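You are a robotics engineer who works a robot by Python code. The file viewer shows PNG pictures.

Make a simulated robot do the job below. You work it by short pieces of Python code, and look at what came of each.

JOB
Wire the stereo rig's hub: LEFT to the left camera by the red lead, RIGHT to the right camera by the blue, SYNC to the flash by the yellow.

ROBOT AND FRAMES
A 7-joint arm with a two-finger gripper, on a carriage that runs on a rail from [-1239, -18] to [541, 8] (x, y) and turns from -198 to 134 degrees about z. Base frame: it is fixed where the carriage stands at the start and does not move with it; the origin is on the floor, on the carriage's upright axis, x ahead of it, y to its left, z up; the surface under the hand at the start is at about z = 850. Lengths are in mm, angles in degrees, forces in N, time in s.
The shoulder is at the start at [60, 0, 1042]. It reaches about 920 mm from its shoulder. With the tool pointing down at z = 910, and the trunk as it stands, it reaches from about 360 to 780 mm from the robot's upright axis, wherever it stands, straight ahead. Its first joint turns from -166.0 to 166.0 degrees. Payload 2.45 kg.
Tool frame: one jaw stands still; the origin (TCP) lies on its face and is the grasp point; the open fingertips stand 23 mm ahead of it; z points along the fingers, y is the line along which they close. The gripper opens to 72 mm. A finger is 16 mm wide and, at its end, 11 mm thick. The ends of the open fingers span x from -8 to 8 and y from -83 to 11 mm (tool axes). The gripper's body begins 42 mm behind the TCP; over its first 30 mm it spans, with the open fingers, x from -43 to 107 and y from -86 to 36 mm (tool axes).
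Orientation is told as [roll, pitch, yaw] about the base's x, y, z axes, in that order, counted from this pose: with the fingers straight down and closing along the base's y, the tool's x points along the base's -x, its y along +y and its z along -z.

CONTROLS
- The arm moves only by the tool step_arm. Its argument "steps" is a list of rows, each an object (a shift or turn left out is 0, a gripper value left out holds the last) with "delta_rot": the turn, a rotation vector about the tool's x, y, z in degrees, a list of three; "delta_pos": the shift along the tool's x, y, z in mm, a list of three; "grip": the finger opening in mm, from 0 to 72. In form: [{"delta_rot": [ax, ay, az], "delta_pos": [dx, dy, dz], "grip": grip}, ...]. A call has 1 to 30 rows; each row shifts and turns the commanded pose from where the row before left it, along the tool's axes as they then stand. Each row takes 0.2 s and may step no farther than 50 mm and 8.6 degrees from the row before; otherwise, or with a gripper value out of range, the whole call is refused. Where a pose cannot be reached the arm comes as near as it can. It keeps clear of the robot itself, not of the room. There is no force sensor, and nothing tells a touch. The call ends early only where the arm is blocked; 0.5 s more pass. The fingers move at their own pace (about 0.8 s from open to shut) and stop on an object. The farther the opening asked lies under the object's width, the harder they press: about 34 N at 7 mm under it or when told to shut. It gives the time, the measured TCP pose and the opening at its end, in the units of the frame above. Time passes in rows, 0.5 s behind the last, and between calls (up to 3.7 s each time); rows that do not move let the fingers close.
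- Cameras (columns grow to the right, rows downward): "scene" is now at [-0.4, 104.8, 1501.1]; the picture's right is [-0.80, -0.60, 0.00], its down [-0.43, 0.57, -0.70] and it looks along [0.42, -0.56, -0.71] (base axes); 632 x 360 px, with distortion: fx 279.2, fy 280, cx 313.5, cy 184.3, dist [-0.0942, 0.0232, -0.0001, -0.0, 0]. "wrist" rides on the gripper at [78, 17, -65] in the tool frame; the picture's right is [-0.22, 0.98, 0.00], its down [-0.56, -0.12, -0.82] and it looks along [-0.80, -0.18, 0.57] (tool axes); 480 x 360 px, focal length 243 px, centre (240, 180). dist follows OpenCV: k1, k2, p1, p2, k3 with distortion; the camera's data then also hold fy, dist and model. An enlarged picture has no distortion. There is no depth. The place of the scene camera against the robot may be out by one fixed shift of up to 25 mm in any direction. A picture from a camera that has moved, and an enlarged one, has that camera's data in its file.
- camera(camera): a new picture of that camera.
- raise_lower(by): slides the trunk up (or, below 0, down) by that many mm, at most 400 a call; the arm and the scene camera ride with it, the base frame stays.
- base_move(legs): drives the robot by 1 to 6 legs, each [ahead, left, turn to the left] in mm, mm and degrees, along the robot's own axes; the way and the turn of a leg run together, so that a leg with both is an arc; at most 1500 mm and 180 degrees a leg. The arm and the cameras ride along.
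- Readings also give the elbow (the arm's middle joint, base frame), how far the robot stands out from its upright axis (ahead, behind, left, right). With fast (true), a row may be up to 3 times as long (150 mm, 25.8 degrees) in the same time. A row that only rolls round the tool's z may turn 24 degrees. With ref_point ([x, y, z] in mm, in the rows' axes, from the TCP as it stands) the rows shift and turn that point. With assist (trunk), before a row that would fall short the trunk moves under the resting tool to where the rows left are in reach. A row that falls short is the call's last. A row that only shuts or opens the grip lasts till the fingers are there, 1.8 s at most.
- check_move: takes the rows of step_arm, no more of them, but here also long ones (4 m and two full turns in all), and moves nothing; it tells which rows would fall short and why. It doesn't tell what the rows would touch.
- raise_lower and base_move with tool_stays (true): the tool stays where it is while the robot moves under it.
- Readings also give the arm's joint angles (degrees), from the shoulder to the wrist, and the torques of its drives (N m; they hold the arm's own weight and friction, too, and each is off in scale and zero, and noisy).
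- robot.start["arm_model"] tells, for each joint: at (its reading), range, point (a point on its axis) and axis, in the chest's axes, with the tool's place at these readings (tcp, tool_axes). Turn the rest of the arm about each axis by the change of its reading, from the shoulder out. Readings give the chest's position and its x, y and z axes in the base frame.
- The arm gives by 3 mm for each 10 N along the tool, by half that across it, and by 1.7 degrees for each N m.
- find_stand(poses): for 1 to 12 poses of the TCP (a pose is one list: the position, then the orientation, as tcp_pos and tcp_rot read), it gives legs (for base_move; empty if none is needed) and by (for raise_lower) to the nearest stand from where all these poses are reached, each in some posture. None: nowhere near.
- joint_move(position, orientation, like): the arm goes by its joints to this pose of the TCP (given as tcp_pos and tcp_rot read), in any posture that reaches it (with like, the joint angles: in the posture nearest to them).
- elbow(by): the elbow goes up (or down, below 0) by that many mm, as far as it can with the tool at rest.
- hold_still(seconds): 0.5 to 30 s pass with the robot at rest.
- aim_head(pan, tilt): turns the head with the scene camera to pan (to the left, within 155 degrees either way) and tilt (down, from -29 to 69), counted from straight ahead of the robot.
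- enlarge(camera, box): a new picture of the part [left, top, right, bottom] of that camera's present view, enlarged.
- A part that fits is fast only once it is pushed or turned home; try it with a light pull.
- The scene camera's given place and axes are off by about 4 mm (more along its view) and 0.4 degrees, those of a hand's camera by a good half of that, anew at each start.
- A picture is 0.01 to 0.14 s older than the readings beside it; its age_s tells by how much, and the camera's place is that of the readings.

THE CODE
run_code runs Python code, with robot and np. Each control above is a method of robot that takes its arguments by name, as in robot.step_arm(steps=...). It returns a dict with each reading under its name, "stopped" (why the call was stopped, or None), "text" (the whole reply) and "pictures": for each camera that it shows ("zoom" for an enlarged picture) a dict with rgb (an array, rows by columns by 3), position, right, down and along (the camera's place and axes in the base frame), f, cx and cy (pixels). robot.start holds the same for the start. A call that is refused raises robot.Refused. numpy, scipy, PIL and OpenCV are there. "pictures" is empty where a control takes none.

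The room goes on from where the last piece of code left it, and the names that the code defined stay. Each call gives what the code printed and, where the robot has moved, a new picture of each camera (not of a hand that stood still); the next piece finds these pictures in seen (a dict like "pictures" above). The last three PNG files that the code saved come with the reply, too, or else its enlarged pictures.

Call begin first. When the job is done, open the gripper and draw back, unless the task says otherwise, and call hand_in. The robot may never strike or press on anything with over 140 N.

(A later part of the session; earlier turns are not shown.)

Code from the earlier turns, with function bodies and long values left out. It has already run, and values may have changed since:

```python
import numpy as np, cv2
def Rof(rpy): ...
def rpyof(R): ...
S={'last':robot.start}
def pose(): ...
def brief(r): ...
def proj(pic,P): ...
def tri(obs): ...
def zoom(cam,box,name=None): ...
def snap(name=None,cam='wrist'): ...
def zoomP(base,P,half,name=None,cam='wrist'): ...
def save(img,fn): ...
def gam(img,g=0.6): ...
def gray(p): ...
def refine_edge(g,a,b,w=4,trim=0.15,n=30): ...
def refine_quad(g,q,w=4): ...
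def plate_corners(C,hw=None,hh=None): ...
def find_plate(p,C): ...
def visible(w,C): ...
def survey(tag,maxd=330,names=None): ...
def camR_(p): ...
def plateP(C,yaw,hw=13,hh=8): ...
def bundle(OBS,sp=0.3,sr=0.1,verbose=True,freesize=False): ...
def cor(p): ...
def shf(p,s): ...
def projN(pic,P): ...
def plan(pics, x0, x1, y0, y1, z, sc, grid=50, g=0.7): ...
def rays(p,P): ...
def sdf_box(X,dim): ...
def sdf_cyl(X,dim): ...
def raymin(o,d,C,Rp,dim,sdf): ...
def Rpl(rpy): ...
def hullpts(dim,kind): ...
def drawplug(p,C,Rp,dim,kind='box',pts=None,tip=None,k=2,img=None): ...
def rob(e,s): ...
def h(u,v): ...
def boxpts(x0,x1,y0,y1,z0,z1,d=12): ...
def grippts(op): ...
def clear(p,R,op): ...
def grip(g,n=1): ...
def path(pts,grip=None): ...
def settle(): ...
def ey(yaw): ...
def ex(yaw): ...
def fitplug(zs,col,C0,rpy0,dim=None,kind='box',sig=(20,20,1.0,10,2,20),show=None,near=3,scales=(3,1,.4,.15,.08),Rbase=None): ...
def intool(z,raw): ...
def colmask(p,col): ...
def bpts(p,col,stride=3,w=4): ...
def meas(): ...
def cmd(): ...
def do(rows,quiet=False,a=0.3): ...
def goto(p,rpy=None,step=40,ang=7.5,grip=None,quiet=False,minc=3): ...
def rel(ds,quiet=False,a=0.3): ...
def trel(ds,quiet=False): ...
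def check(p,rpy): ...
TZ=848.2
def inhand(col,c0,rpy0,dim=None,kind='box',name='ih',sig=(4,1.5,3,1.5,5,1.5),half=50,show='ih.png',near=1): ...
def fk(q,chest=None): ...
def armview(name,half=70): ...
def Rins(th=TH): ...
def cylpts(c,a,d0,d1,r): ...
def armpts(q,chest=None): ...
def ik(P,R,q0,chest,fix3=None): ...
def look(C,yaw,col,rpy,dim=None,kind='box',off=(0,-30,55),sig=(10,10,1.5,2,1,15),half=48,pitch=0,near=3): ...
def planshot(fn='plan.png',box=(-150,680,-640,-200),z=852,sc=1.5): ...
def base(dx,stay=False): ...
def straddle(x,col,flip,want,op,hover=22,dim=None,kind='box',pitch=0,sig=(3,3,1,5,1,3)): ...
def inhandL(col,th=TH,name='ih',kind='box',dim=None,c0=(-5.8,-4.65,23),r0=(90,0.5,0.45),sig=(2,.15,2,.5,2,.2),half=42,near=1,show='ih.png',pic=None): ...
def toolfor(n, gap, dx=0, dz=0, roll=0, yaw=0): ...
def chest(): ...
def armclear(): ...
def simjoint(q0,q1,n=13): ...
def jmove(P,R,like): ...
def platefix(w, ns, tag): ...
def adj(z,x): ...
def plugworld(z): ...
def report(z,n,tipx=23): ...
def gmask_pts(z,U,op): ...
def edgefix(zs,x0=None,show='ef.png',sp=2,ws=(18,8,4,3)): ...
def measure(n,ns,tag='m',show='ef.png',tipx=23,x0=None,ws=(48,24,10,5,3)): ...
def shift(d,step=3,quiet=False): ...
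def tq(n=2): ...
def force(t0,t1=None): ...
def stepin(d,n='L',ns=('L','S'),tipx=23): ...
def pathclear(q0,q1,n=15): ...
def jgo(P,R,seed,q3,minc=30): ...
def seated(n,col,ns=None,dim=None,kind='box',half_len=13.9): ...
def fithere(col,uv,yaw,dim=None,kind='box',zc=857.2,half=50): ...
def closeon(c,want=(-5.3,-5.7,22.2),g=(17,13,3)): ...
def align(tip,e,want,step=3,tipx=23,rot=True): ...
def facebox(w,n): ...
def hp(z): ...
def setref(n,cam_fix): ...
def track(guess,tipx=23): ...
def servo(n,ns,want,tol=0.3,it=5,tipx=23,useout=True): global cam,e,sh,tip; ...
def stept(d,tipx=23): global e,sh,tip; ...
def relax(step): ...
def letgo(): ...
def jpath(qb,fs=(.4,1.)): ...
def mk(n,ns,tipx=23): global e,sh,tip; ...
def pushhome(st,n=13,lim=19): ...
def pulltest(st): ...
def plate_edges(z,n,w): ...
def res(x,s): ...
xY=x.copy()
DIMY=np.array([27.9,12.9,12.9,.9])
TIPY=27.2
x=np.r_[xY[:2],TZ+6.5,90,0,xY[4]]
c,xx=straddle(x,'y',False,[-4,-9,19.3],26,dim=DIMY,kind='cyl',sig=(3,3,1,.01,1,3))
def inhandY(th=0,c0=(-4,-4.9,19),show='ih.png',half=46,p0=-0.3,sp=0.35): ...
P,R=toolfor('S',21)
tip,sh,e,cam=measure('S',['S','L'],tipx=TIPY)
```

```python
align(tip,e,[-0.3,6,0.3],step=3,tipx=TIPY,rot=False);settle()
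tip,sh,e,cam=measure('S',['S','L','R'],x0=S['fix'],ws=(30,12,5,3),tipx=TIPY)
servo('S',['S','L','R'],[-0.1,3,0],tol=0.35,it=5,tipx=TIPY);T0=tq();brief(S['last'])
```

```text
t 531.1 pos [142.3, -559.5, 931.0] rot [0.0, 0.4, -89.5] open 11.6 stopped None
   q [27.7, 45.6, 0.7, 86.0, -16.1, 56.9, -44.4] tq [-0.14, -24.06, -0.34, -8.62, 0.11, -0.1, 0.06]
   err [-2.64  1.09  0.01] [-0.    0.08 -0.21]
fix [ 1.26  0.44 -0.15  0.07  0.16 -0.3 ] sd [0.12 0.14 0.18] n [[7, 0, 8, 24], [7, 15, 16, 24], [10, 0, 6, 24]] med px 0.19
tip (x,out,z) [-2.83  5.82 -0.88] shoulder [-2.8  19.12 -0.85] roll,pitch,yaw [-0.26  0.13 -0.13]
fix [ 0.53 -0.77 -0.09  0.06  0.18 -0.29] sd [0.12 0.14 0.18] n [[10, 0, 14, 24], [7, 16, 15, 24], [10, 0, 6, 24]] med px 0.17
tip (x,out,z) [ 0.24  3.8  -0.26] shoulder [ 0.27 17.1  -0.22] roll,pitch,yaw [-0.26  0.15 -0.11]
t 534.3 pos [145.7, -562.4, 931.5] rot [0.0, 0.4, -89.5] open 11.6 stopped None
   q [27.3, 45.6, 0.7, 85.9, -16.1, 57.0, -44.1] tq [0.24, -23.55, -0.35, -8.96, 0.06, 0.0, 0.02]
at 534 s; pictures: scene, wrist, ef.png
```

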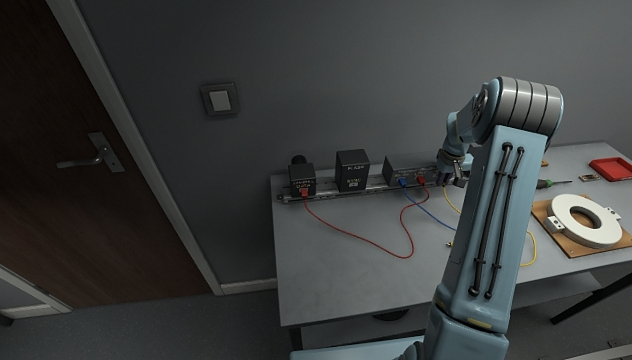

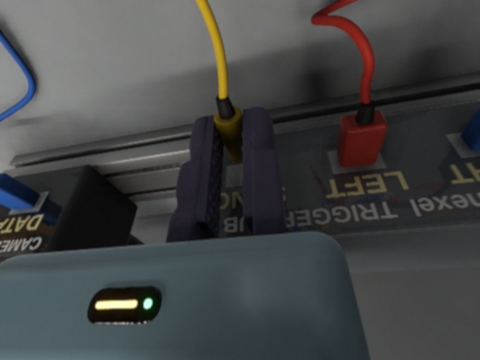

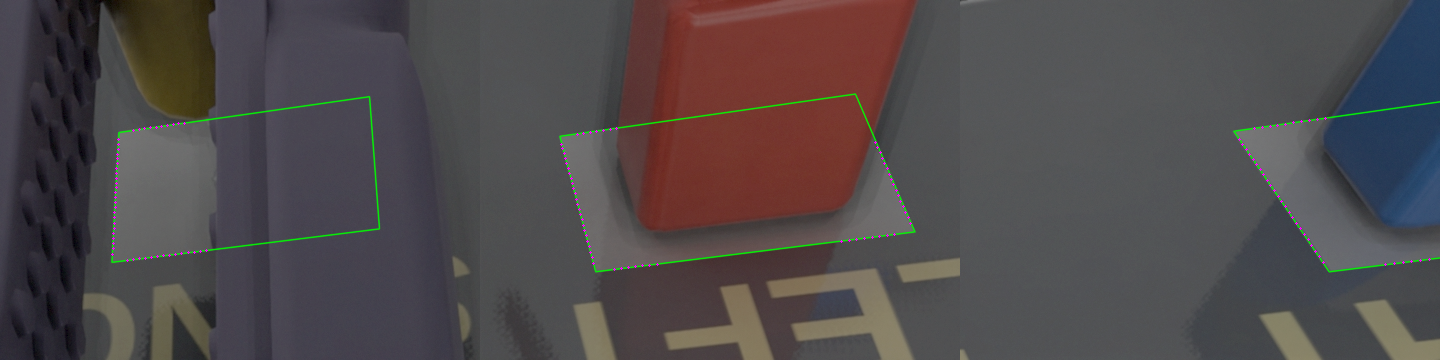

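```python
st=mk('S',['S','L'],TIPY)
for k in range(5):
    F=st([0,-2,0])
    if np.linalg.norm(F)>5: break
```

```text
fix [-0.8   0.11  0.18  0.01  0.09 -0.06] sd [0.23 0.16 0.19] n [[6, 0, 15, 24], [7, 16, 13, 24]] med px 0.11
tip (x,out,z) [0.38 2.17 0.14] shoulder [ 0.34 15.47  0.17] roll,pitch,yaw [-0.07  0.15  0.15]
   force on plug [ 0.  -0.2 -0.1] dtq [ 0.06 -0.08 -0.05  0.1  -0.02  0.    0.  ]
fix [-0.26 -0.42  0.8   0.02  0.03 -0.  ] sd [0.25 0.23 0.2 ] n [[5, 0, 15, 0], [7, 16, 14, 24]] med px 0.04
tip (x,out,z) [ 0.43 -0.39  0.03] shoulder [ 0.39 12.91  0.08] roll,pitch,yaw [-0.04  0.21  0.2 ]
   force on plug [-0.1 -0.3 -0.4] dtq [ 0.02 -0.34 -0.02  0.09 -0.    0.    0.  ]
fix [-0.42 -0.69  0.29  0.04  0.01 -0.03] sd [0.25 0.23 0.2 ] n [[4, 0, 16, 0], [7, 16, 14, 24]] med px 0.06
tip (x,out,z) [ 0.35 -1.63  0.06] shoulder [ 0.33 11.67  0.11] roll,pitch,yaw [-0.1   0.2   0.09]
   force on plug [-2.   1.4 -0.5] dtq [-1.52 -0.36  1.28 -0.19  0.3   0.04 -0.04]
fix [-1.03 -0.12  0.85  0.04  0.03  0.  ] sd [0.25 0.22 0.2 ] n [[4, 0, 16, 0], [7, 16, 15, 24]] med px 0.05
tip (x,out,z) [ 0.36 -2.96  0.08] shoulder [ 0.36 10.34  0.13] roll,pitch,yaw [-0.13  0.23 -0.03]
   force on plug [-2.6  2.7  0.2] dtq [-2.2  -0.16  1.84 -0.29  0.46 -0.08 -0.06]
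fix [-0.31 -1.43  1.29  0.05  0.   -0.02] sd [0.24 0.22 0.2 ] n [[3, 0, 16, 0], [7, 16, 16, 24]] med px 0.06
tip (x,out,z) [ 0.29 -5.51  0.09] shoulder [0.27 7.79 0.13] roll,pitch,yaw [-0.05  0.17  0.09]
   force on plug [-0.5  2.5  0.2] dtq [-1.   -0.21  0.88 -0.61  0.23 -0.28 -0.06]
at 540 s; pictures: scene, wrist, ef.png
```

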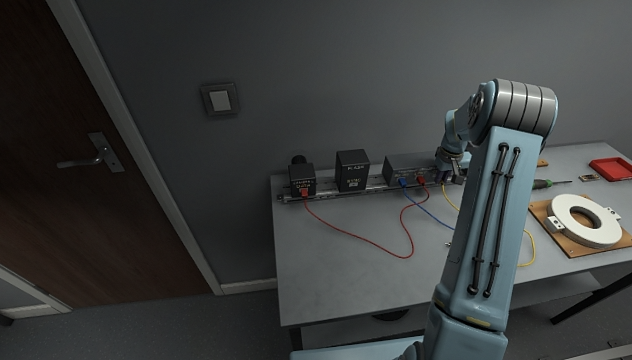

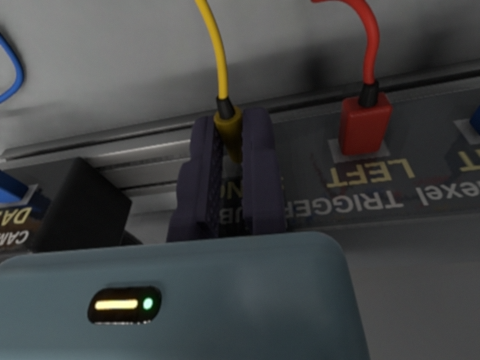

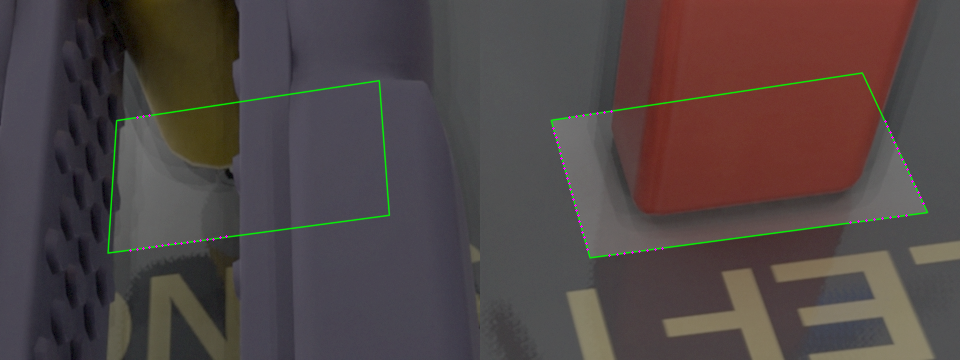

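```python
F=pushhome(st,lim=18);HC1,HR1=inhandY()
```

```text
fix [ 0.36 -1.46  0.53  0.03  0.01 -0.01] sd [0.24 0.22 0.19] n [[2, 0, 15, 0], [7, 16, 16, 24]] med px 0.04
tip (x,out,z) [ 0.28 -7.27  0.07] shoulder [0.26 6.03 0.15] roll,pitch,yaw [-0.02  0.36  0.09]
   force on plug [0.  5.6 0.5] dtq [-1.64 -0.45  1.4  -1.69  0.38 -0.76 -0.02]
fix [-0.28  0.9  -0.16  0.01  0.04  0.04] sd [0.24 0.22 0.2 ] n [[1, 0, 12, 0], [7, 16, 15, 24]] med px 0.04
tip (x,out,z) [ 0.3  -8.46  0.06] shoulder [0.33 4.83 0.18] roll,pitch,yaw [-0.03  0.53 -0.12]
   force on plug [-1.5  9.4  0.6] dtq [-3.56 -0.69  3.08 -2.62  0.78 -1.06 -0.1 ]
fix [ 0.08 -0.11  0.91  0.04 -0.02 -0.03] sd [0.24 0.21 0.2 ] n [[0, 0, 9, 0], [7, 16, 16, 24]] med px 0.04
tip (x,out,z) [  0.28 -10.57   0.07] shoulder [0.36 2.73 0.16] roll,pitch,yaw [-0.05  0.41 -0.35]
   force on plug [-1.1  8.9  0.2] dtq [-3.26 -0.86  2.7  -2.7   0.72 -1.01 -0.08]
fix [-1.11  0.97 -0.36  0.06 -0.   -0.02] sd [0.24 0.21 0.2 ] n [[0, 0, 8, 0], [7, 16, 15, 24]] med px 0.05
tip (x,out,z) [  0.29 -12.3    0.01] shoulder [0.37 1.   0.1 ] roll,pitch,yaw [-0.05  0.4  -0.34]
   force on plug [-1.7  8.8 -0.2] dtq [-3.5  -1.01  3.   -2.7   0.74 -0.92 -0.08]
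fix [ 0.32  0.62  0.13  0.03 -0.01 -0.02] sd [0.24 0.21 0.19] n [[0, 0, 8, 0], [7, 16, 15, 24]] med px 0.04
tip (x,out,z) [  0.24 -13.19  -0.01] shoulder [0.3  0.11 0.13] roll,pitch,yaw [ 0.07  0.6  -0.25]
   force on plug [ 1.3 13.4 -0. ] dtq [-3.16 -1.61  2.74 -4.66  0.74 -1.86 -0.02]
fix [-0.37 -1.12  0.02  0.04  0.02 -0.  ] sd [0.23 0.21 0.19] n [[1, 0, 8, 0], [7, 16, 15, 24]] med px 0.05
tip (x,out,z) [  0.21 -13.16  -0.01] shoulder [0.3  0.14 0.17] roll,pitch,yaw [ 0.04  0.75 -0.36]
   force on plug [ 0.6 17.2 -0. ] dtq [-4.76 -1.86  3.88 -5.91  1.1  -2.22 -0.04]
fix [-0.49  0.11  1.15  0.02 -0.   -0.01] sd [0.23 0.21 0.19] n [[1, 0, 8, 0], [7, 16, 16, 24]] med px 0.04
tip (x,out,z) [  0.15 -13.23  -0.1 ] shoulder [0.26 0.07 0.13] roll,pitch,yaw [ 0.04  0.98 -0.48]
   force on plug [-0.3 22.3  0.6] dtq [-6.74 -2.01  5.56 -7.25  1.54 -2.78 -0.04]
fit [-3.85 -4.78 19.45  0.   -0.42  0.44] sd [0.29 0.11 0.32 0.   0.32 0.18] inl 55/147
tip in tool [-31.05  -4.58  19.25]
at 548 s; pictures: scene, wrist, ef.png, ih.png
```

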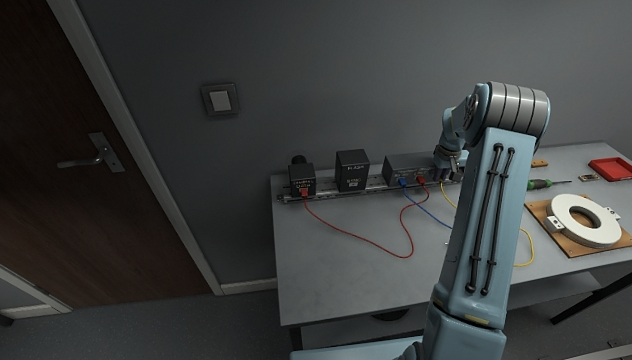

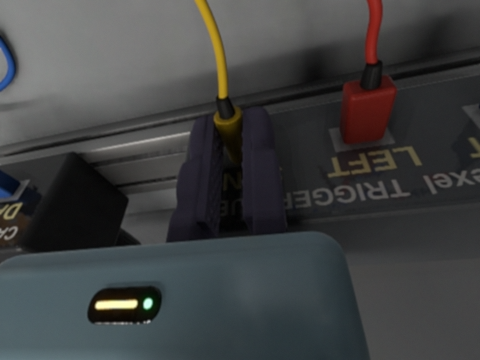

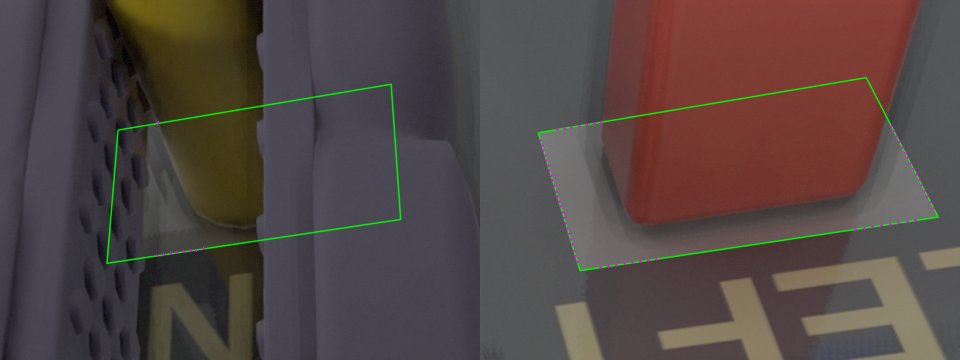

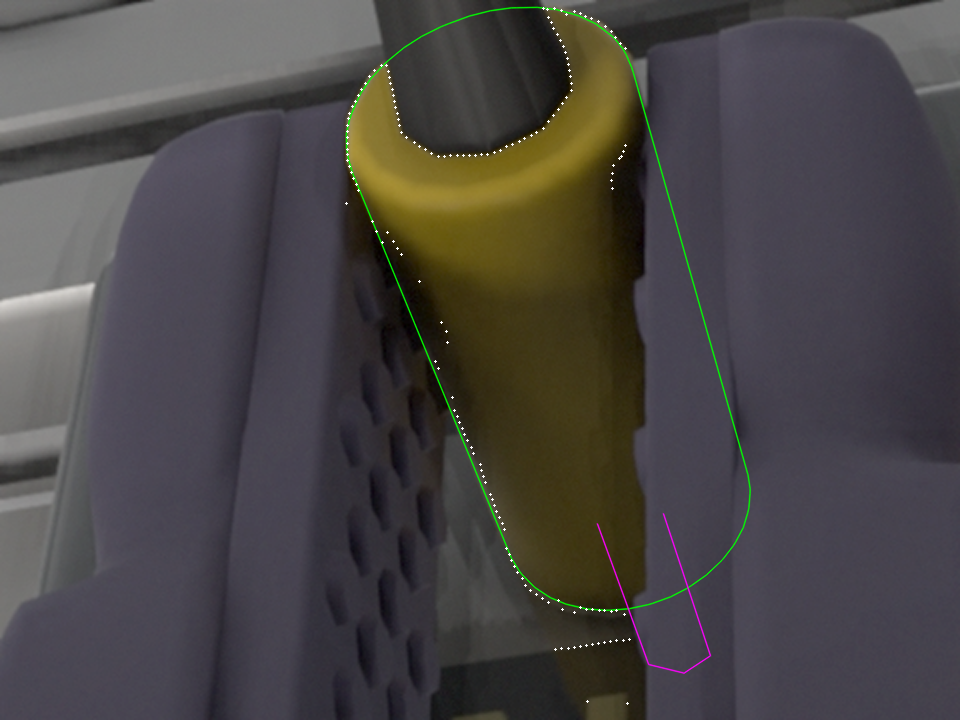

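```python
F=pulltest(st);print('relax');relax(st)
grip(24);settle();shift([2.5,0,0],1.25,quiet=True);rel([[0,0,6],[0,2,12],[0,8,20]],quiet=True);armclear()
grip(50);goto([176,-558,960],[0,15,-90],quiet=True);settle()
xx=seated('S','y',['S','L'],DIMY,'cyl')
grip(28);goto([150,-480,1040],[0,0,-90],quiet=True);goto([-30,-450,1050],[0,0,-90],quiet=True);planshot()
```

```text
fix [-1.28 -0.25  0.6   0.06 -0.02 -0.03] sd [0.24 0.21 0.19] n [[0, 0, 8, 0], [7, 16, 16, 24]] med px 0.07
tip (x,out,z) [  0.17 -13.25  -0.04] shoulder [0.27 0.05 0.1 ] roll,pitch,yaw [-0.07  0.57 -0.39]
   force on plug [-2.  14.4 -0.4] dtq [-5.36 -1.87  4.39 -4.44  1.2  -1.64 -0.06]
fix [-1.01  0.44 -0.02  0.08  0.03  0.02] sd [0.24 0.21 0.19] n [[1, 0, 8, 0], [7, 16, 15, 24]] med px 0.09
tip (x,out,z) [  0.21 -13.13   0.1 ] shoulder [0.32 0.17 0.09] roll,pitch,yaw [-0.37 -0.03 -0.45]
   force on plug [-4.6  3.4  1.4] dtq [-3.6   0.51  3.02  0.22  0.74  0.06 -0.12]
fix [ 0.28  0.35 -0.75  0.06  0.02 -0.01] sd [0.23 0.21 0.19] n [[1, 0, 8, 0], [7, 16, 15, 24]] med px 0.06
tip (x,out,z) [  0.29 -13.27  -0.03] shoulder [ 0.37  0.03 -0.05] roll,pitch,yaw [-0.34 -0.09 -0.31]
   force on plug [-5.2  0.9  1.5] dtq [-3.12  0.81  2.64  1.25  0.66  0.42 -0.12]
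fix [-0.66 -0.    0.76  0.07 -0.01 -0.03] sd [0.24 0.21 0.19] n [[1, 0, 8, 0], [7, 16, 15, 24]] med px 0.06
tip (x,out,z) [  0.36 -13.18   0.06] shoulder [0.4  0.12 0.  ] roll,pitch,yaw [-0.35 -0.24 -0.2 ]
   force on plug [-4.7 -4.4 -0.8] dtq [-1.31  0.07  1.08  2.24  0.29  1.06 -0.06]
relax
fix [ 0.01 -0.55 -0.2   0.03  0.06  0.02] sd [0.23 0.21 0.19] n [[1, 0, 8, 0], [7, 16, 15, 24]] med px 0.05
tip (x,out,z) [  0.35 -13.31  -0.11] shoulder [ 0.42 -0.01 -0.04] roll,pitch,yaw [-0.09  0.29 -0.28]
   force on plug [-1.9  8.9  1.7] dtq [-3.6   0.09  3.08 -2.12  0.8  -0.92 -0.08]
fix [-0.6   1.16  1.37  0.03 -0.01 -0.03] sd [0.23 0.21 0.19] n [[1, 0, 8, 0], [7, 16, 15, 24]] med px 0.04
tip (x,out,z) [  0.3  -13.31  -0.16] shoulder [ 0.39 -0.01  0.  ] roll,pitch,yaw [-0.04  0.72 -0.39]
   force on plug [-1.5 17.5  0.2] dtq [-6.02 -1.53  4.9  -5.62  1.36 -2.   -0.06]
fix [ 0.63 -0.09  1.    0.07 -0.03 -0.03] sd [0.24 0.21 0.19] n [[1, 0, 8, 0], [7, 16, 15, 24]] med px 0.09
tip (x,out,z) [  0.27 -13.13   0.03] shoulder [0.38 0.17 0.14] roll,pitch,yaw [-0.19  0.45 -0.47]
   force on plug [-3.  11.6 -0.4] dtq [-4.97 -1.53  4.16 -3.35  1.18 -1.18 -0.08]
fix [-1.    0.53 -0.24  0.04 -0.03 -0.03] sd [0.23 0.21 0.19] n [[1, 0, 8, 0], [7, 16, 15, 24]] med px 0.05
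tip (x,out,z) [  0.35 -13.27  -0.05] shoulder [ 0.4   0.03 -0.01] roll,pitch,yaw [-0.18  0.15 -0.21]
   force on plug [-3.6  0.2 -2.7] dtq [-1.96 -1.66  1.68 -0.02  0.46  0.32 -0.06]
arm (table, rig) {'j6': (248.5, 65.5), 'fl': (186.8, 79.0), 'fore': (281.4, 107.2)} elbow [280.8, -320.8, 1312.7]
fix [ 0.03 -0.97 -0.19 -0.02 -0.06  0.  ] sd [0.3  0.23 0.17] n [[14, 24, 23, 24], [6, 24, 14, 0]] med px 0.08
fit [ 141.41 -583.82  911.19    0.     -1.91  -88.92] sd [0.13 0.22 0.34 3.   1.13 0.49] inl 170/190
shoulder (x,out,z) [ 0.36 -0.03  0.47]
at 565 s; pictures: scene, wrist, ef.png, seat.png, plan.png
```

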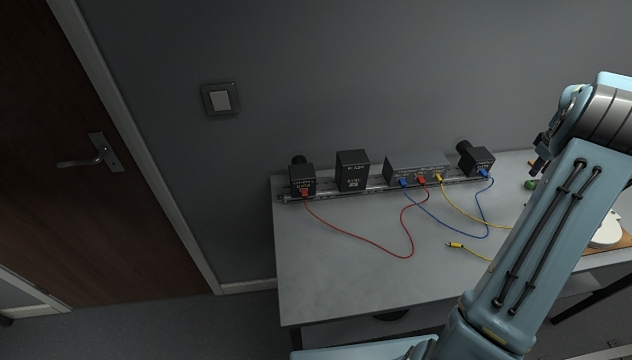

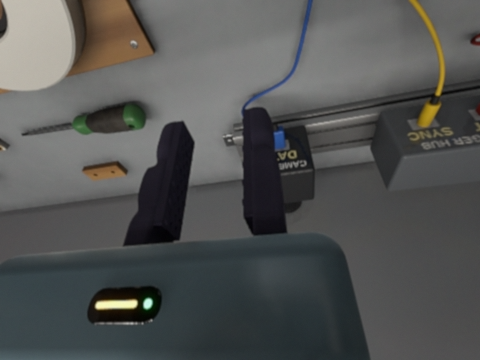

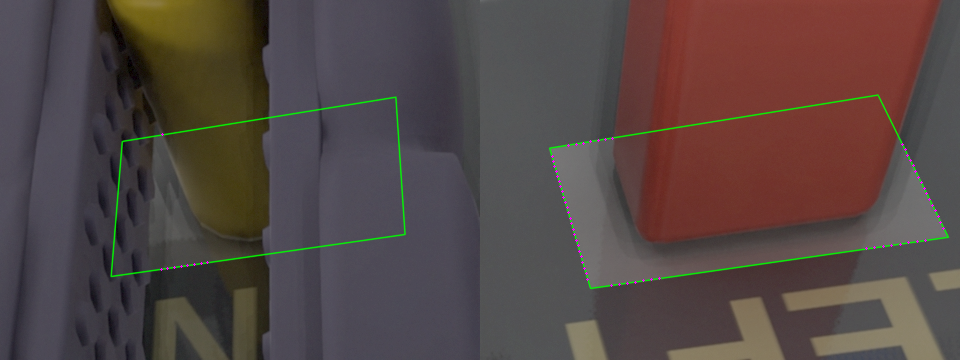

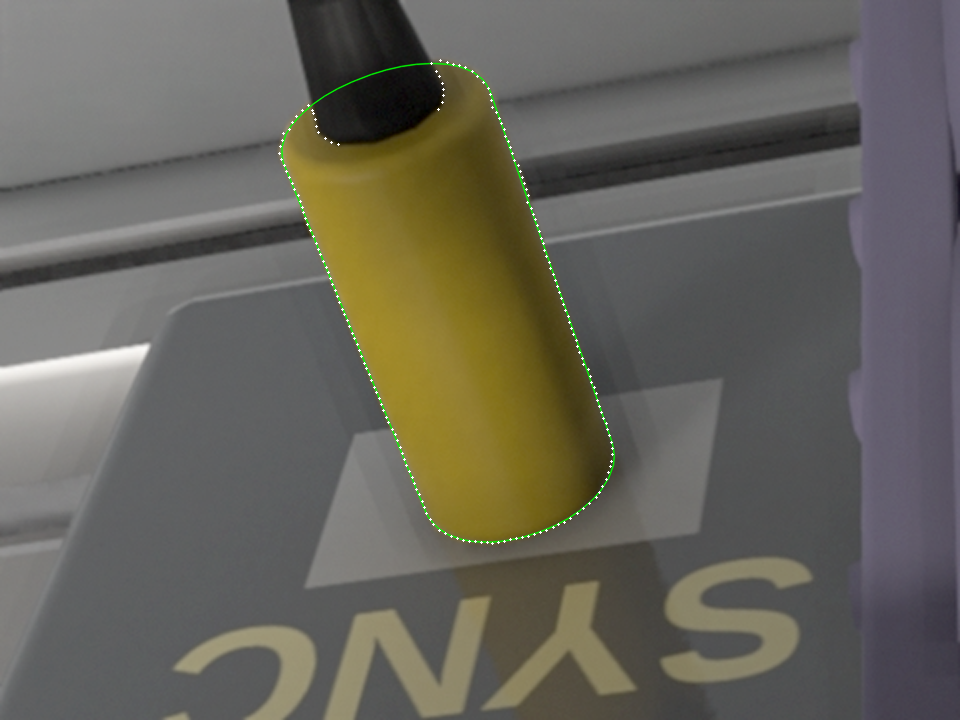

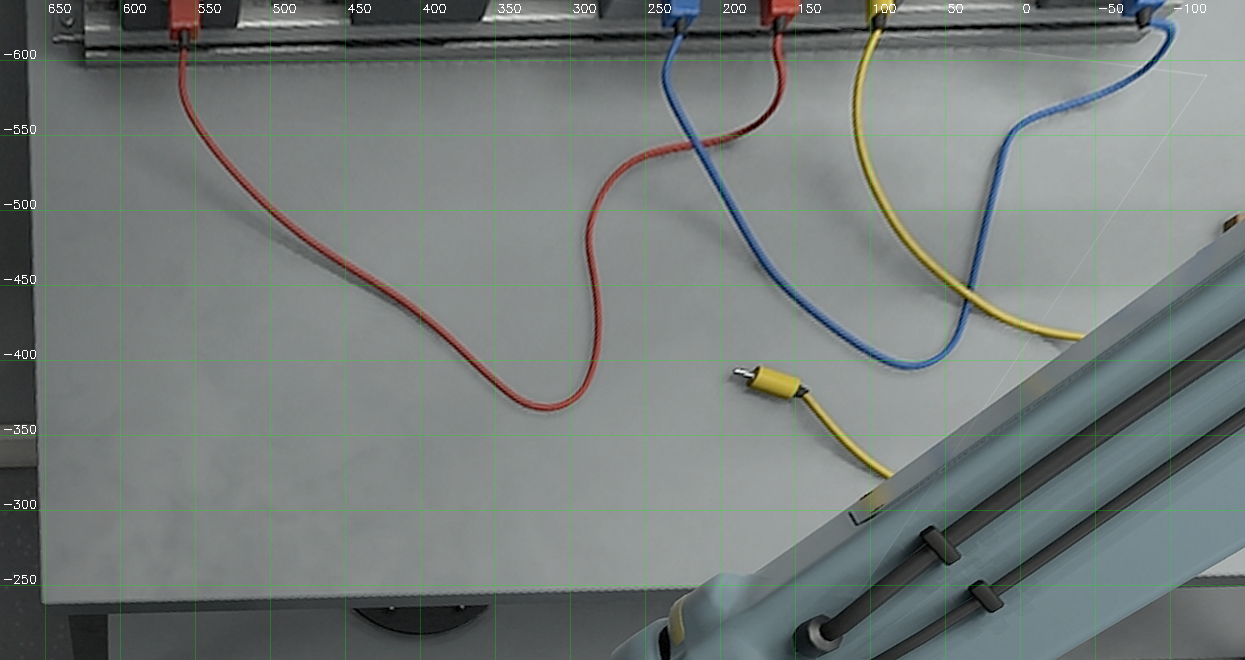

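```python
goto([150,-400,1000],[0,0,-50],quiet=True)
x=look([166,-381,856],-20,'y',[90,0,-20],DIMY,'cyl',off=(-4,-14,62),half=55,sig=(10,10,1.5,.01,1,25));x[2]=856;x[4]=0
c,xx=straddle(x,'y',False,[-4.9,-9.5,24.6],28,pitch=-28,hover=28,dim=DIMY,kind='cyl',sig=(3,3,1,.01,1,3));armclear()
```

```text
fit [ 167.93 -377.83  857.31   90.     -0.66  -18.9 ] sd [0.23 0.17 0.38 0.01 0.78 0.24] inl 163/226
fit [ 167.93 -378.36  855.61   90.     -0.2   -18.74] sd [0.63 0.42 0.27 0.01 0.42 0.32] inl 86/169
in tool [-2.97 -8.2  25.78] yaw err 0.15938823876938457
t 571.5 pos [156.2, -365.8, 877.9] rot [0.3, -28.2, -19.0] open 27.6 stopped None
   q [74.1, 46.6, 34.1, 116.3, -11.0, 43.5, -130.9] tq [0.15, -19.29, 3.93, -5.74, 0.41, 0.15, -0.01]
arm (table, rig) {'j6': (143.7, 220.1), 'fl': (68.4, 199.6), 'fore': (188.6, 268.1)} elbow [128.1, -146.7, 1299.0]
at 572 s; pictures: scene, wrist, lk.png, g.png
```

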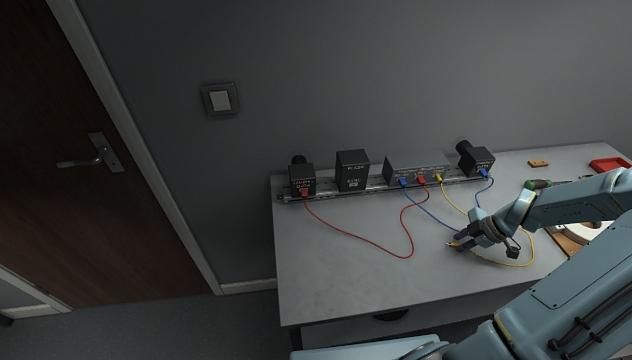

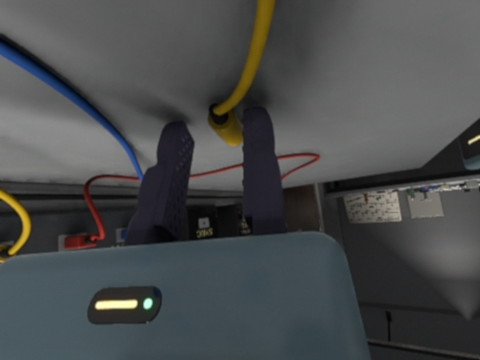

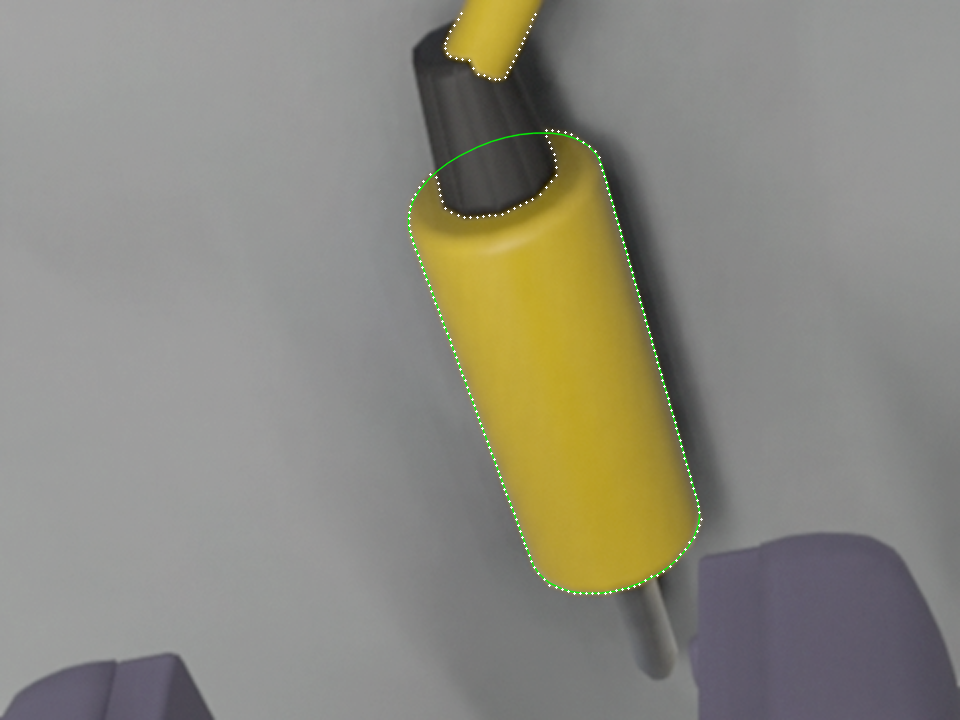

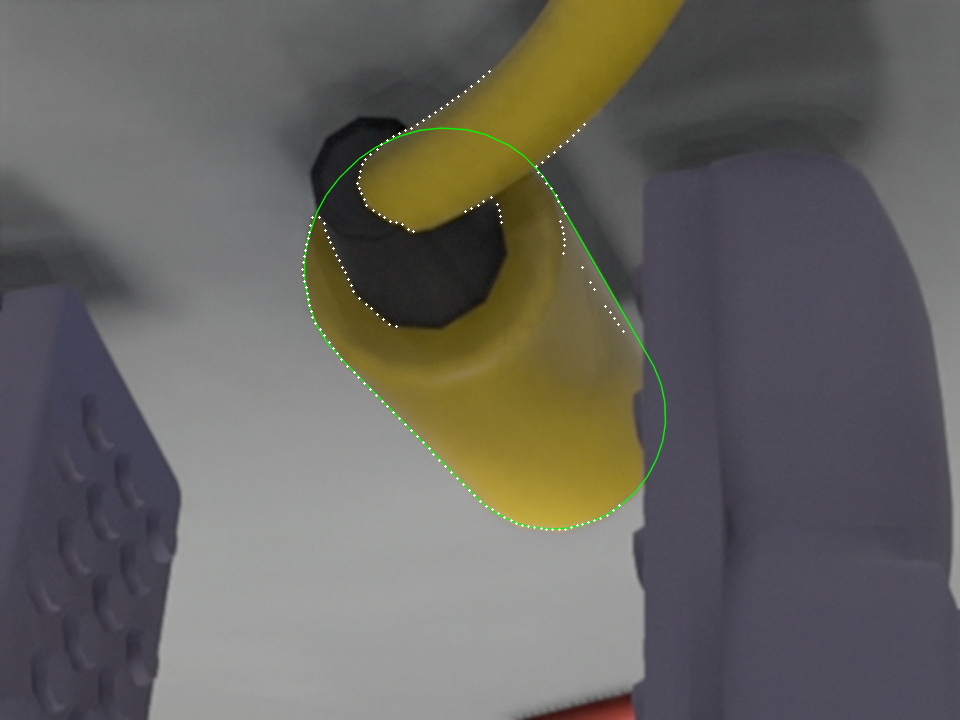

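```python
closeon(c,want=(-4.7,-6.2,24.5),g=(18,14,4))
HC0,HR0=inhandY(28,(-4.7,-4.9,24.5),show='ih0.png',half=42,p0=0,sp=1.5)
rel([[0,0,5],[0,0,15],[0,0,25]],quiet=True);brief(S['last'])
HC,HR=inhandY(28,(-4.7,-4.9,24.5),half=42,p0=0,sp=1.5)
```

```text
t 573.8 pos [154.7, -366.0, 875.1] rot [0.2, -28.1, -19.0] open 11.6 stopped None
   q [74.2, 46.9, 33.9, 116.1, -11.2, 43.4, -131.0] tq [0.23, -19.04, 4.09, -5.46, 0.4, 0.28, -0.04]
fit [-7.06 -4.86 25.92 -0.   -0.66  0.38] sd [0.4  0.14 0.43 0.   0.37 0.19] inl 76/144
tip in tool [-31.22  -4.68  38.41]
t 574.9 pos [155.1, -364.1, 920.3] rot [0.3, -28.1, -19.0] open 11.6 stopped None
   q [76.1, 41.5, 36.6, 116.1, -11.0, 49.5, -132.1] tq [-0.15, -18.07, 4.12, -6.47, 0.39, 0.35, -0.09]
fit [-6.88 -4.83 25.76  0.   -0.83  0.38] sd [0.37 0.13 0.4  0.   0.36 0.18] inl 78/195
tip in tool [-31.07  -4.64  38.18]
at 575 s; pictures: scene, wrist, ih0.png, ih.png
```

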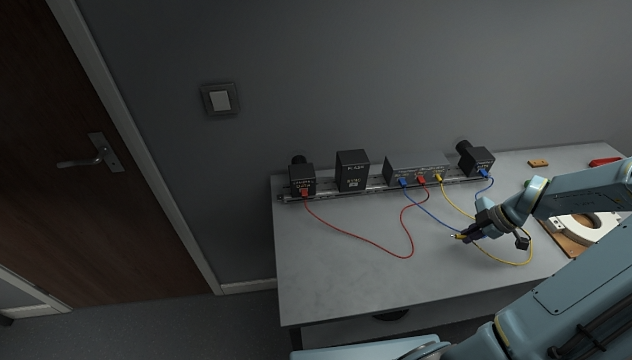

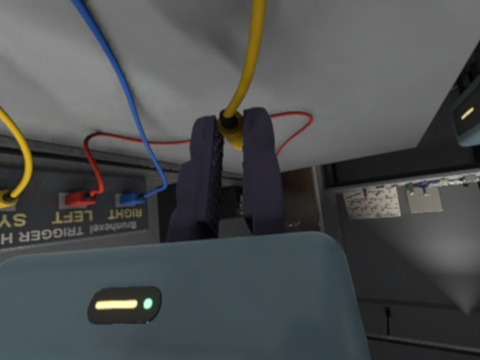

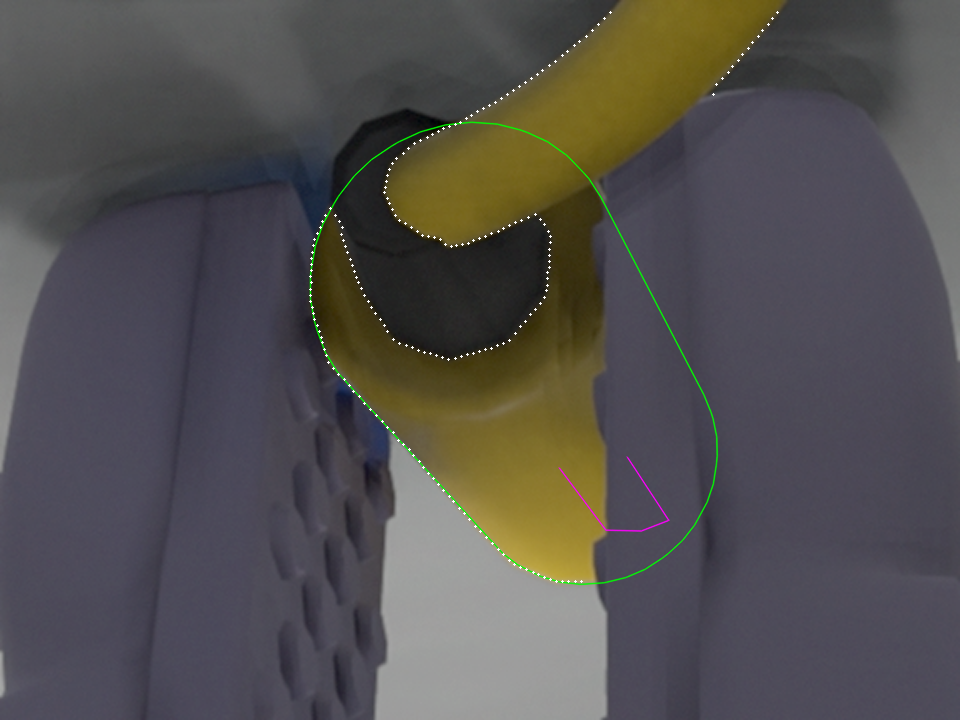

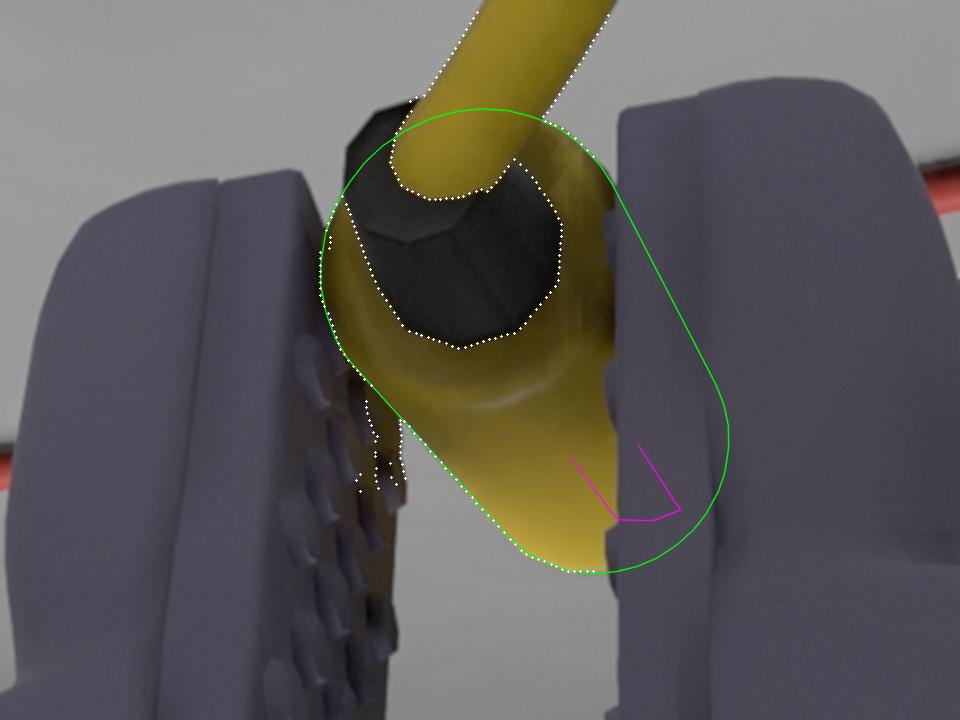

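```python
P,R=toolfor('flash',0);print(P,rpyof(R),clear(P,R,12));cR=chest()[1]
for cx in(50,130,200,300,431):
    for q3 in(-15,0,15):
        ch=(np.array([cx,6,1041.]),cR);q,c_=ik(P,R,np.array([-30,40,q3,110,-20,30,20.]),ch,q3);print(cx,q.round(0),round(c_,1))
```

```text
[ 416.34 -562.1   931.08] [ -0.01 -27.17 -89.63] (11.6, 'body/flash')
50 [-53.  46. -15.  92. -25.  27.  50.] 0.0
50 [-43.  45.  -0.  92. -48.  32.  66.] 0.0
50 [-33.  46.  15.  92. -66.  39.  75.] 0.0
130 [-47.  41. -15. 103. -25.  18.  50.] 0.0
130 [-36.  40.  -0. 103. -54.  23.  71.] 0.0
130 [-26.  41.  15. 103. -72.  31.  81.] 0.0
200 [-40.  37. -15. 111. -24.  10.  46.] 0.0
200 [-29.  36.  -0. 111. -61.  16.  76.] 0.0
200 [-18.  37.  15. 111. -78.  25.  85.] 0.0
300 [-29.  34. -15. 119.  25.   3. -10.] 0.0
300 [-18.  33.   0. 119. -76.   8.  86.] 0.0
300 [ -6.  34.  15. 119. -89.  17.  91.] 0.0
431 [-12.  33. -15. 122. -82. -10.  87.] 0.0
431 [ -0.  32.   0. 122. -55.  -1.  53.] 0.0
431 [ 11.  33.  15. 122. -99.   8.  90.] 0.0
at 575 s; pictures: none, as the robot has not moved
```

```python
goto([200,-400,990],[0,-10,-35],step=20,quiet=True);goto([320,-440,1000],[0,0,-60],step=20,quiet=True);goto([400,-470,990],[0,0,-85],step=20);armclear()
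base(-375,stay=True);armclear()
```

```text
t 579.9 pos [398.3, -469.0, 988.6] rot [-0.1, -0.1, -85.1] open 11.6 stopped None
   q [9.5, 22.4, 9.3, 120.0, -17.4, 44.1, -14.8] tq [0.56, -15.28, 0.6, -7.9, 0.16, 0.02, -0.02]
   err [-1.7  1.  -1.4] [ 0.1 -0.1  0.1]
arm (table, rig) {'j6': (268.6, 164.6), 'fl': (207.0, 105.0), 'fore': (316.2, 201.6)} elbow [393.5, -240.7, 1401.7]
t 588.1 pos [391.0, -467.9, 987.6] rot [-0.1, -0.1, -84.6] open 11.6 stopped None
   q [-35.0, 35.5, 10.5, 95.4, -23.7, 58.2, 26.1] tq [0.81, -20.35, 0.6, -9.01, -0.01, 0.2, -0.02]
[45.8, -1.7, -91.7] [47.0, 0.9, 1041.5]
arm (table, rig) {'j6': (268.4, 173.2), 'fl': (206.6, 105.4), 'fore': (304.4, 196.7)} elbow [198.4, -279.4, 1350.9]
at 588 s; pictures: scene, wrist
```

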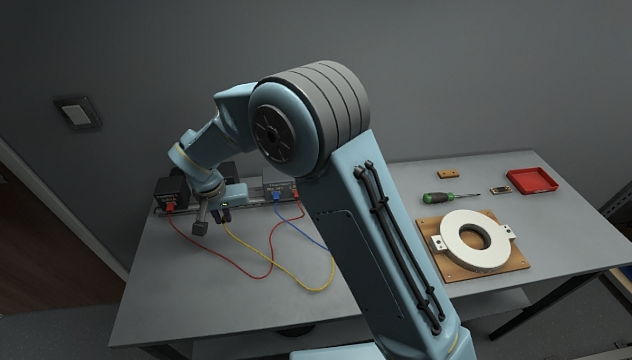

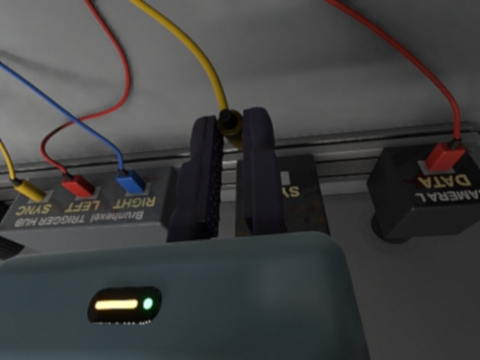

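```python
P,R=toolfor('flash',24)
goto(P+[-32,30,25],R,step=15,ang=5,quiet=True);armclear()
goto(P+[-32,0,0],R,step=10);armclear();settle()
HC,HR=inhandY(28,tuple(HC),half=42,p0=-0.5,sp=0.6)
tip,sh,e,cam=measure('flash',['flash'],tipx=TIPY)
```

```text
arm (table, rig) {'j6': (216.2, 167.9), 'fl': (148.6, 90.1), 'fore': (262.8, 220.3)} elbow [252.6, -232.4, 1344.8]
t 591.5 pos [387.0, -536.4, 931.4] rot [0.1, -27.4, -89.5] open 11.6 stopped None
   q [-51.4, 41.3, -12.7, 101.7, -35.1, 22.0, 62.0] tq [-0.17, -21.8, -2.63, -7.85, -0.14, -0.21, 0.0]
   err [2.97 1.71 0.32] [-0.17 -0.23 -0.11]
arm (table, rig) {'j6': (189.6, 129.3), 'fl': (122.1, 52.5), 'fore': (236.7, 182.7)} elbow [266.8, -258.1, 1322.4]
fit [-6.89 -4.79 25.78  0.   -0.74  0.41] sd [0.26 0.1  0.29 0.   0.31 0.18] inl 72/176
tip in tool [-31.06  -4.59  38.24]
fix [ 0.12  0.01  0.4  -0.    0.   -0.  ] sd [0.35 0.31 0.32] n [[35, 24, 36, 0]] med px 0.02
tip (x,out,z) [-28.88  11.68  -0.42] shoulder [-28.91  24.98  -0.45] roll,pitch,yaw [-0.02 -0.1   0.13]
at 592 s; pictures: scene, wrist, ih.png, ef.png
```

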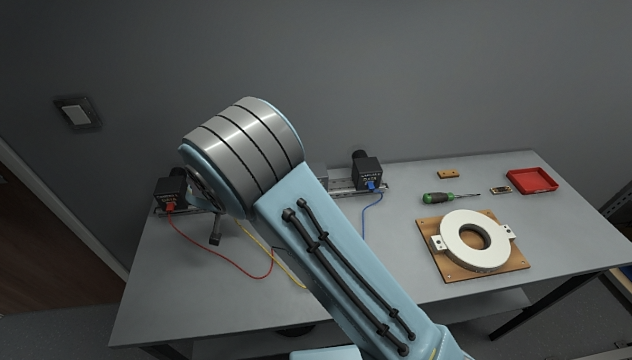

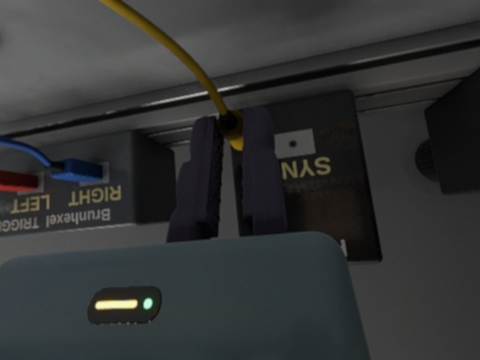

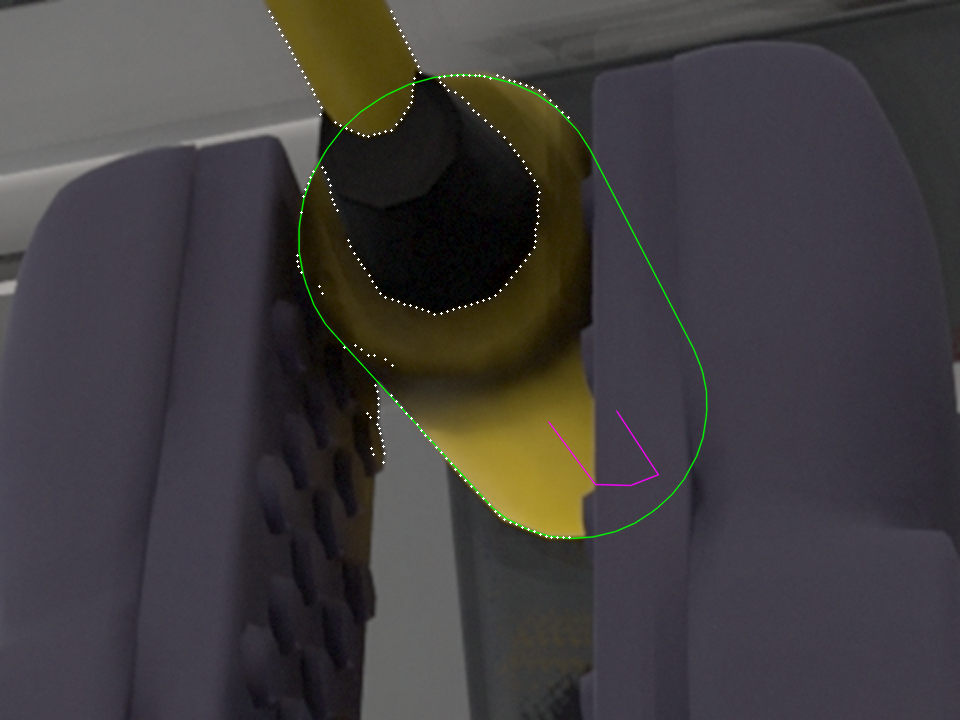

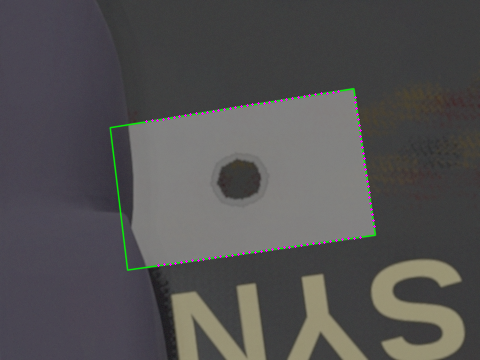

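```python
align(tip,e,[0,7,0.1],step=4,tipx=TIPY,rot=False);settle();S['edges']=(2,3)
tip,sh,e,cam=measure('flash',['flash'],x0=S['fix'],ws=(36,14,5,3),tipx=TIPY)
```

```text
t 593.9 pos [414.5, -542.1, 932.1] rot [0.0, -27.3, -89.5] open 11.6 stopped None
   q [-52.1, 43.2, -11.4, 96.6, -34.7, 26.2, 60.5] tq [-0.03, -22.17, -2.4, -8.58, -0.14, -0.17, 0.0]
   err [ 0.64 -0.21  0.4 ] [-0.02 -0.06 -0.08]
fix [ 0.7  -0.4   1.09 -0.   -0.    0.  ] sd [1.06 4.77 1.16] n [[0, 0, 8, 14]] med px 0.05
tip (x,out,z) [-1.28  5.72  0.76] shoulder [-1.32 19.02  0.75] roll,pitch,yaw [-0.04 -0.05  0.17]
at 594 s; pictures: scene, wrist, ef.png
```

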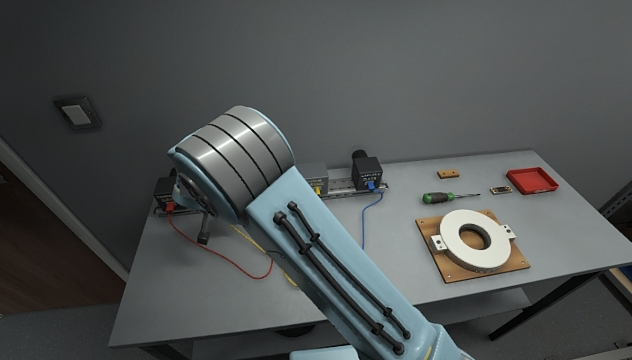

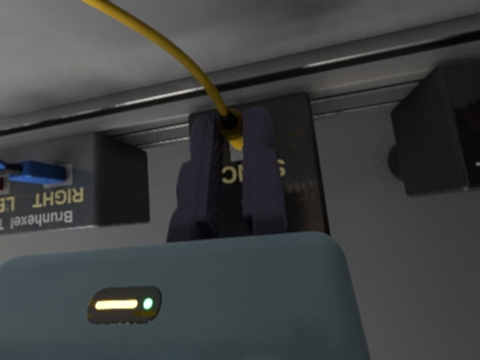

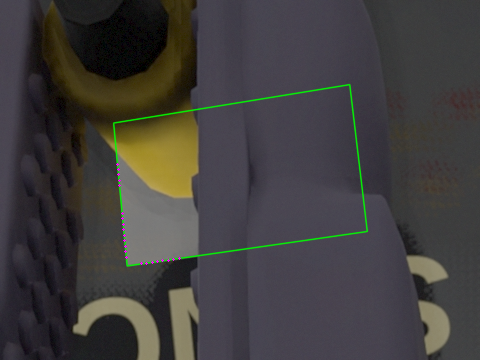

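```python
S['edges']=(1,2,3)
tip,sh,e,cam=measure('flash',['flash','R'],x0=S['fix'],ws=(30,12,5,3),tipx=TIPY)
servo('flash',['flash','R'],[0.15,3,0.1],tol=0.35,it=5,tipx=TIPY);T0=tq()
st=mk('flash',['flash','R'],TIPY)
for k in range(4):
    F=st([0,-2,0])
    if np.linalg.norm(F)>5: break
```

```text
fix [ 0.9   0.11  1.24 -0.   -0.08 -0.05] sd [0.23 0.37 0.31] n [[0, 0, 8, 14], [0, 24, 32, 4]] med px 0.06
tip (x,out,z) [-1.15  6.24  0.89] shoulder [-1.18 19.54  0.87] roll,pitch,yaw [ 0.04 -0.06  0.12]
fix [-0.22 -1.02  0.3  -0.01 -0.13 -0.04] sd [0.22 0.37 0.3 ] n [[0, 0, 11, 19], [0, 24, 32, 4]] med px 0.06
tip (x,out,z) [-0.02  3.49 -0.14] shoulder [-0.03 16.79 -0.14] roll,pitch,yaw [0.02 0.02 0.04]
fix [-0.05 -1.31  0.29  0.01 -0.07 -0.02] sd [0.21 0.36 0.3 ] n [[0, 0, 11, 18], [0, 24, 33, 4]] med px 0.05
tip (x,out,z) [-0.28  1.49 -0.17] shoulder [-0.29 14.79 -0.2 ] roll,pitch,yaw [ 0.03 -0.13  0.03]
   force on plug [ 0.1 -0.   0.2] dtq [0.17 0.07 0.06 0.15 0.   0.01 0.01]
fix [-0.15  0.31  1.83 -0.01 -0.01 -0.03] sd [0.21 0.36 0.29] n [[0, 0, 12, 17], [0, 24, 32, 4]] med px 0.06
tip (x,out,z) [-0.51 -0.43 -0.2 ] shoulder [-0.52 12.87 -0.2 ] roll,pitch,yaw [ 0.03 -0.03  0.07]
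   force on plug [-0.1  0.  -0. ] dtq [ 0.04 -0.08  0.05 -0.02 -0.02 -0.03  0.  ]
fix [ 0.14 -0.52  0.48  0.   -0.03 -0.03] sd [0.22 0.4  0.29] n [[0, 0, 12, 1], [0, 24, 32, 4]] med px 0.07
tip (x,out,z) [ 0.23 -2.89  0.22] shoulder [ 0.21 10.41  0.18] roll,pitch,yaw [ 0.02 -0.21  0.06]
   force on plug [0.2 1.2 2. ] dtq [ 0.65  1.02 -0.22  0.47 -0.01 -0.03  0.01]
fix [ 1.75  0.62  1.11  0.    0.01 -0.  ] sd [0.52 0.81 0.36] n [[0, 0, 14, 0], [0, 24, 32, 4]] med px 0.06
tip (x,out,z) [ 0.24 -3.84  0.19] shoulder [0.22 9.46 0.15] roll,pitch,yaw [ 0.01 -0.19  0.08]
   force on plug [0.6 2.8 2.2] dtq [ 1.53  1.13 -0.82  0.11 -0.1  -0.04  0.  ]
at 602 s; pictures: scene, wrist, ef.png
```

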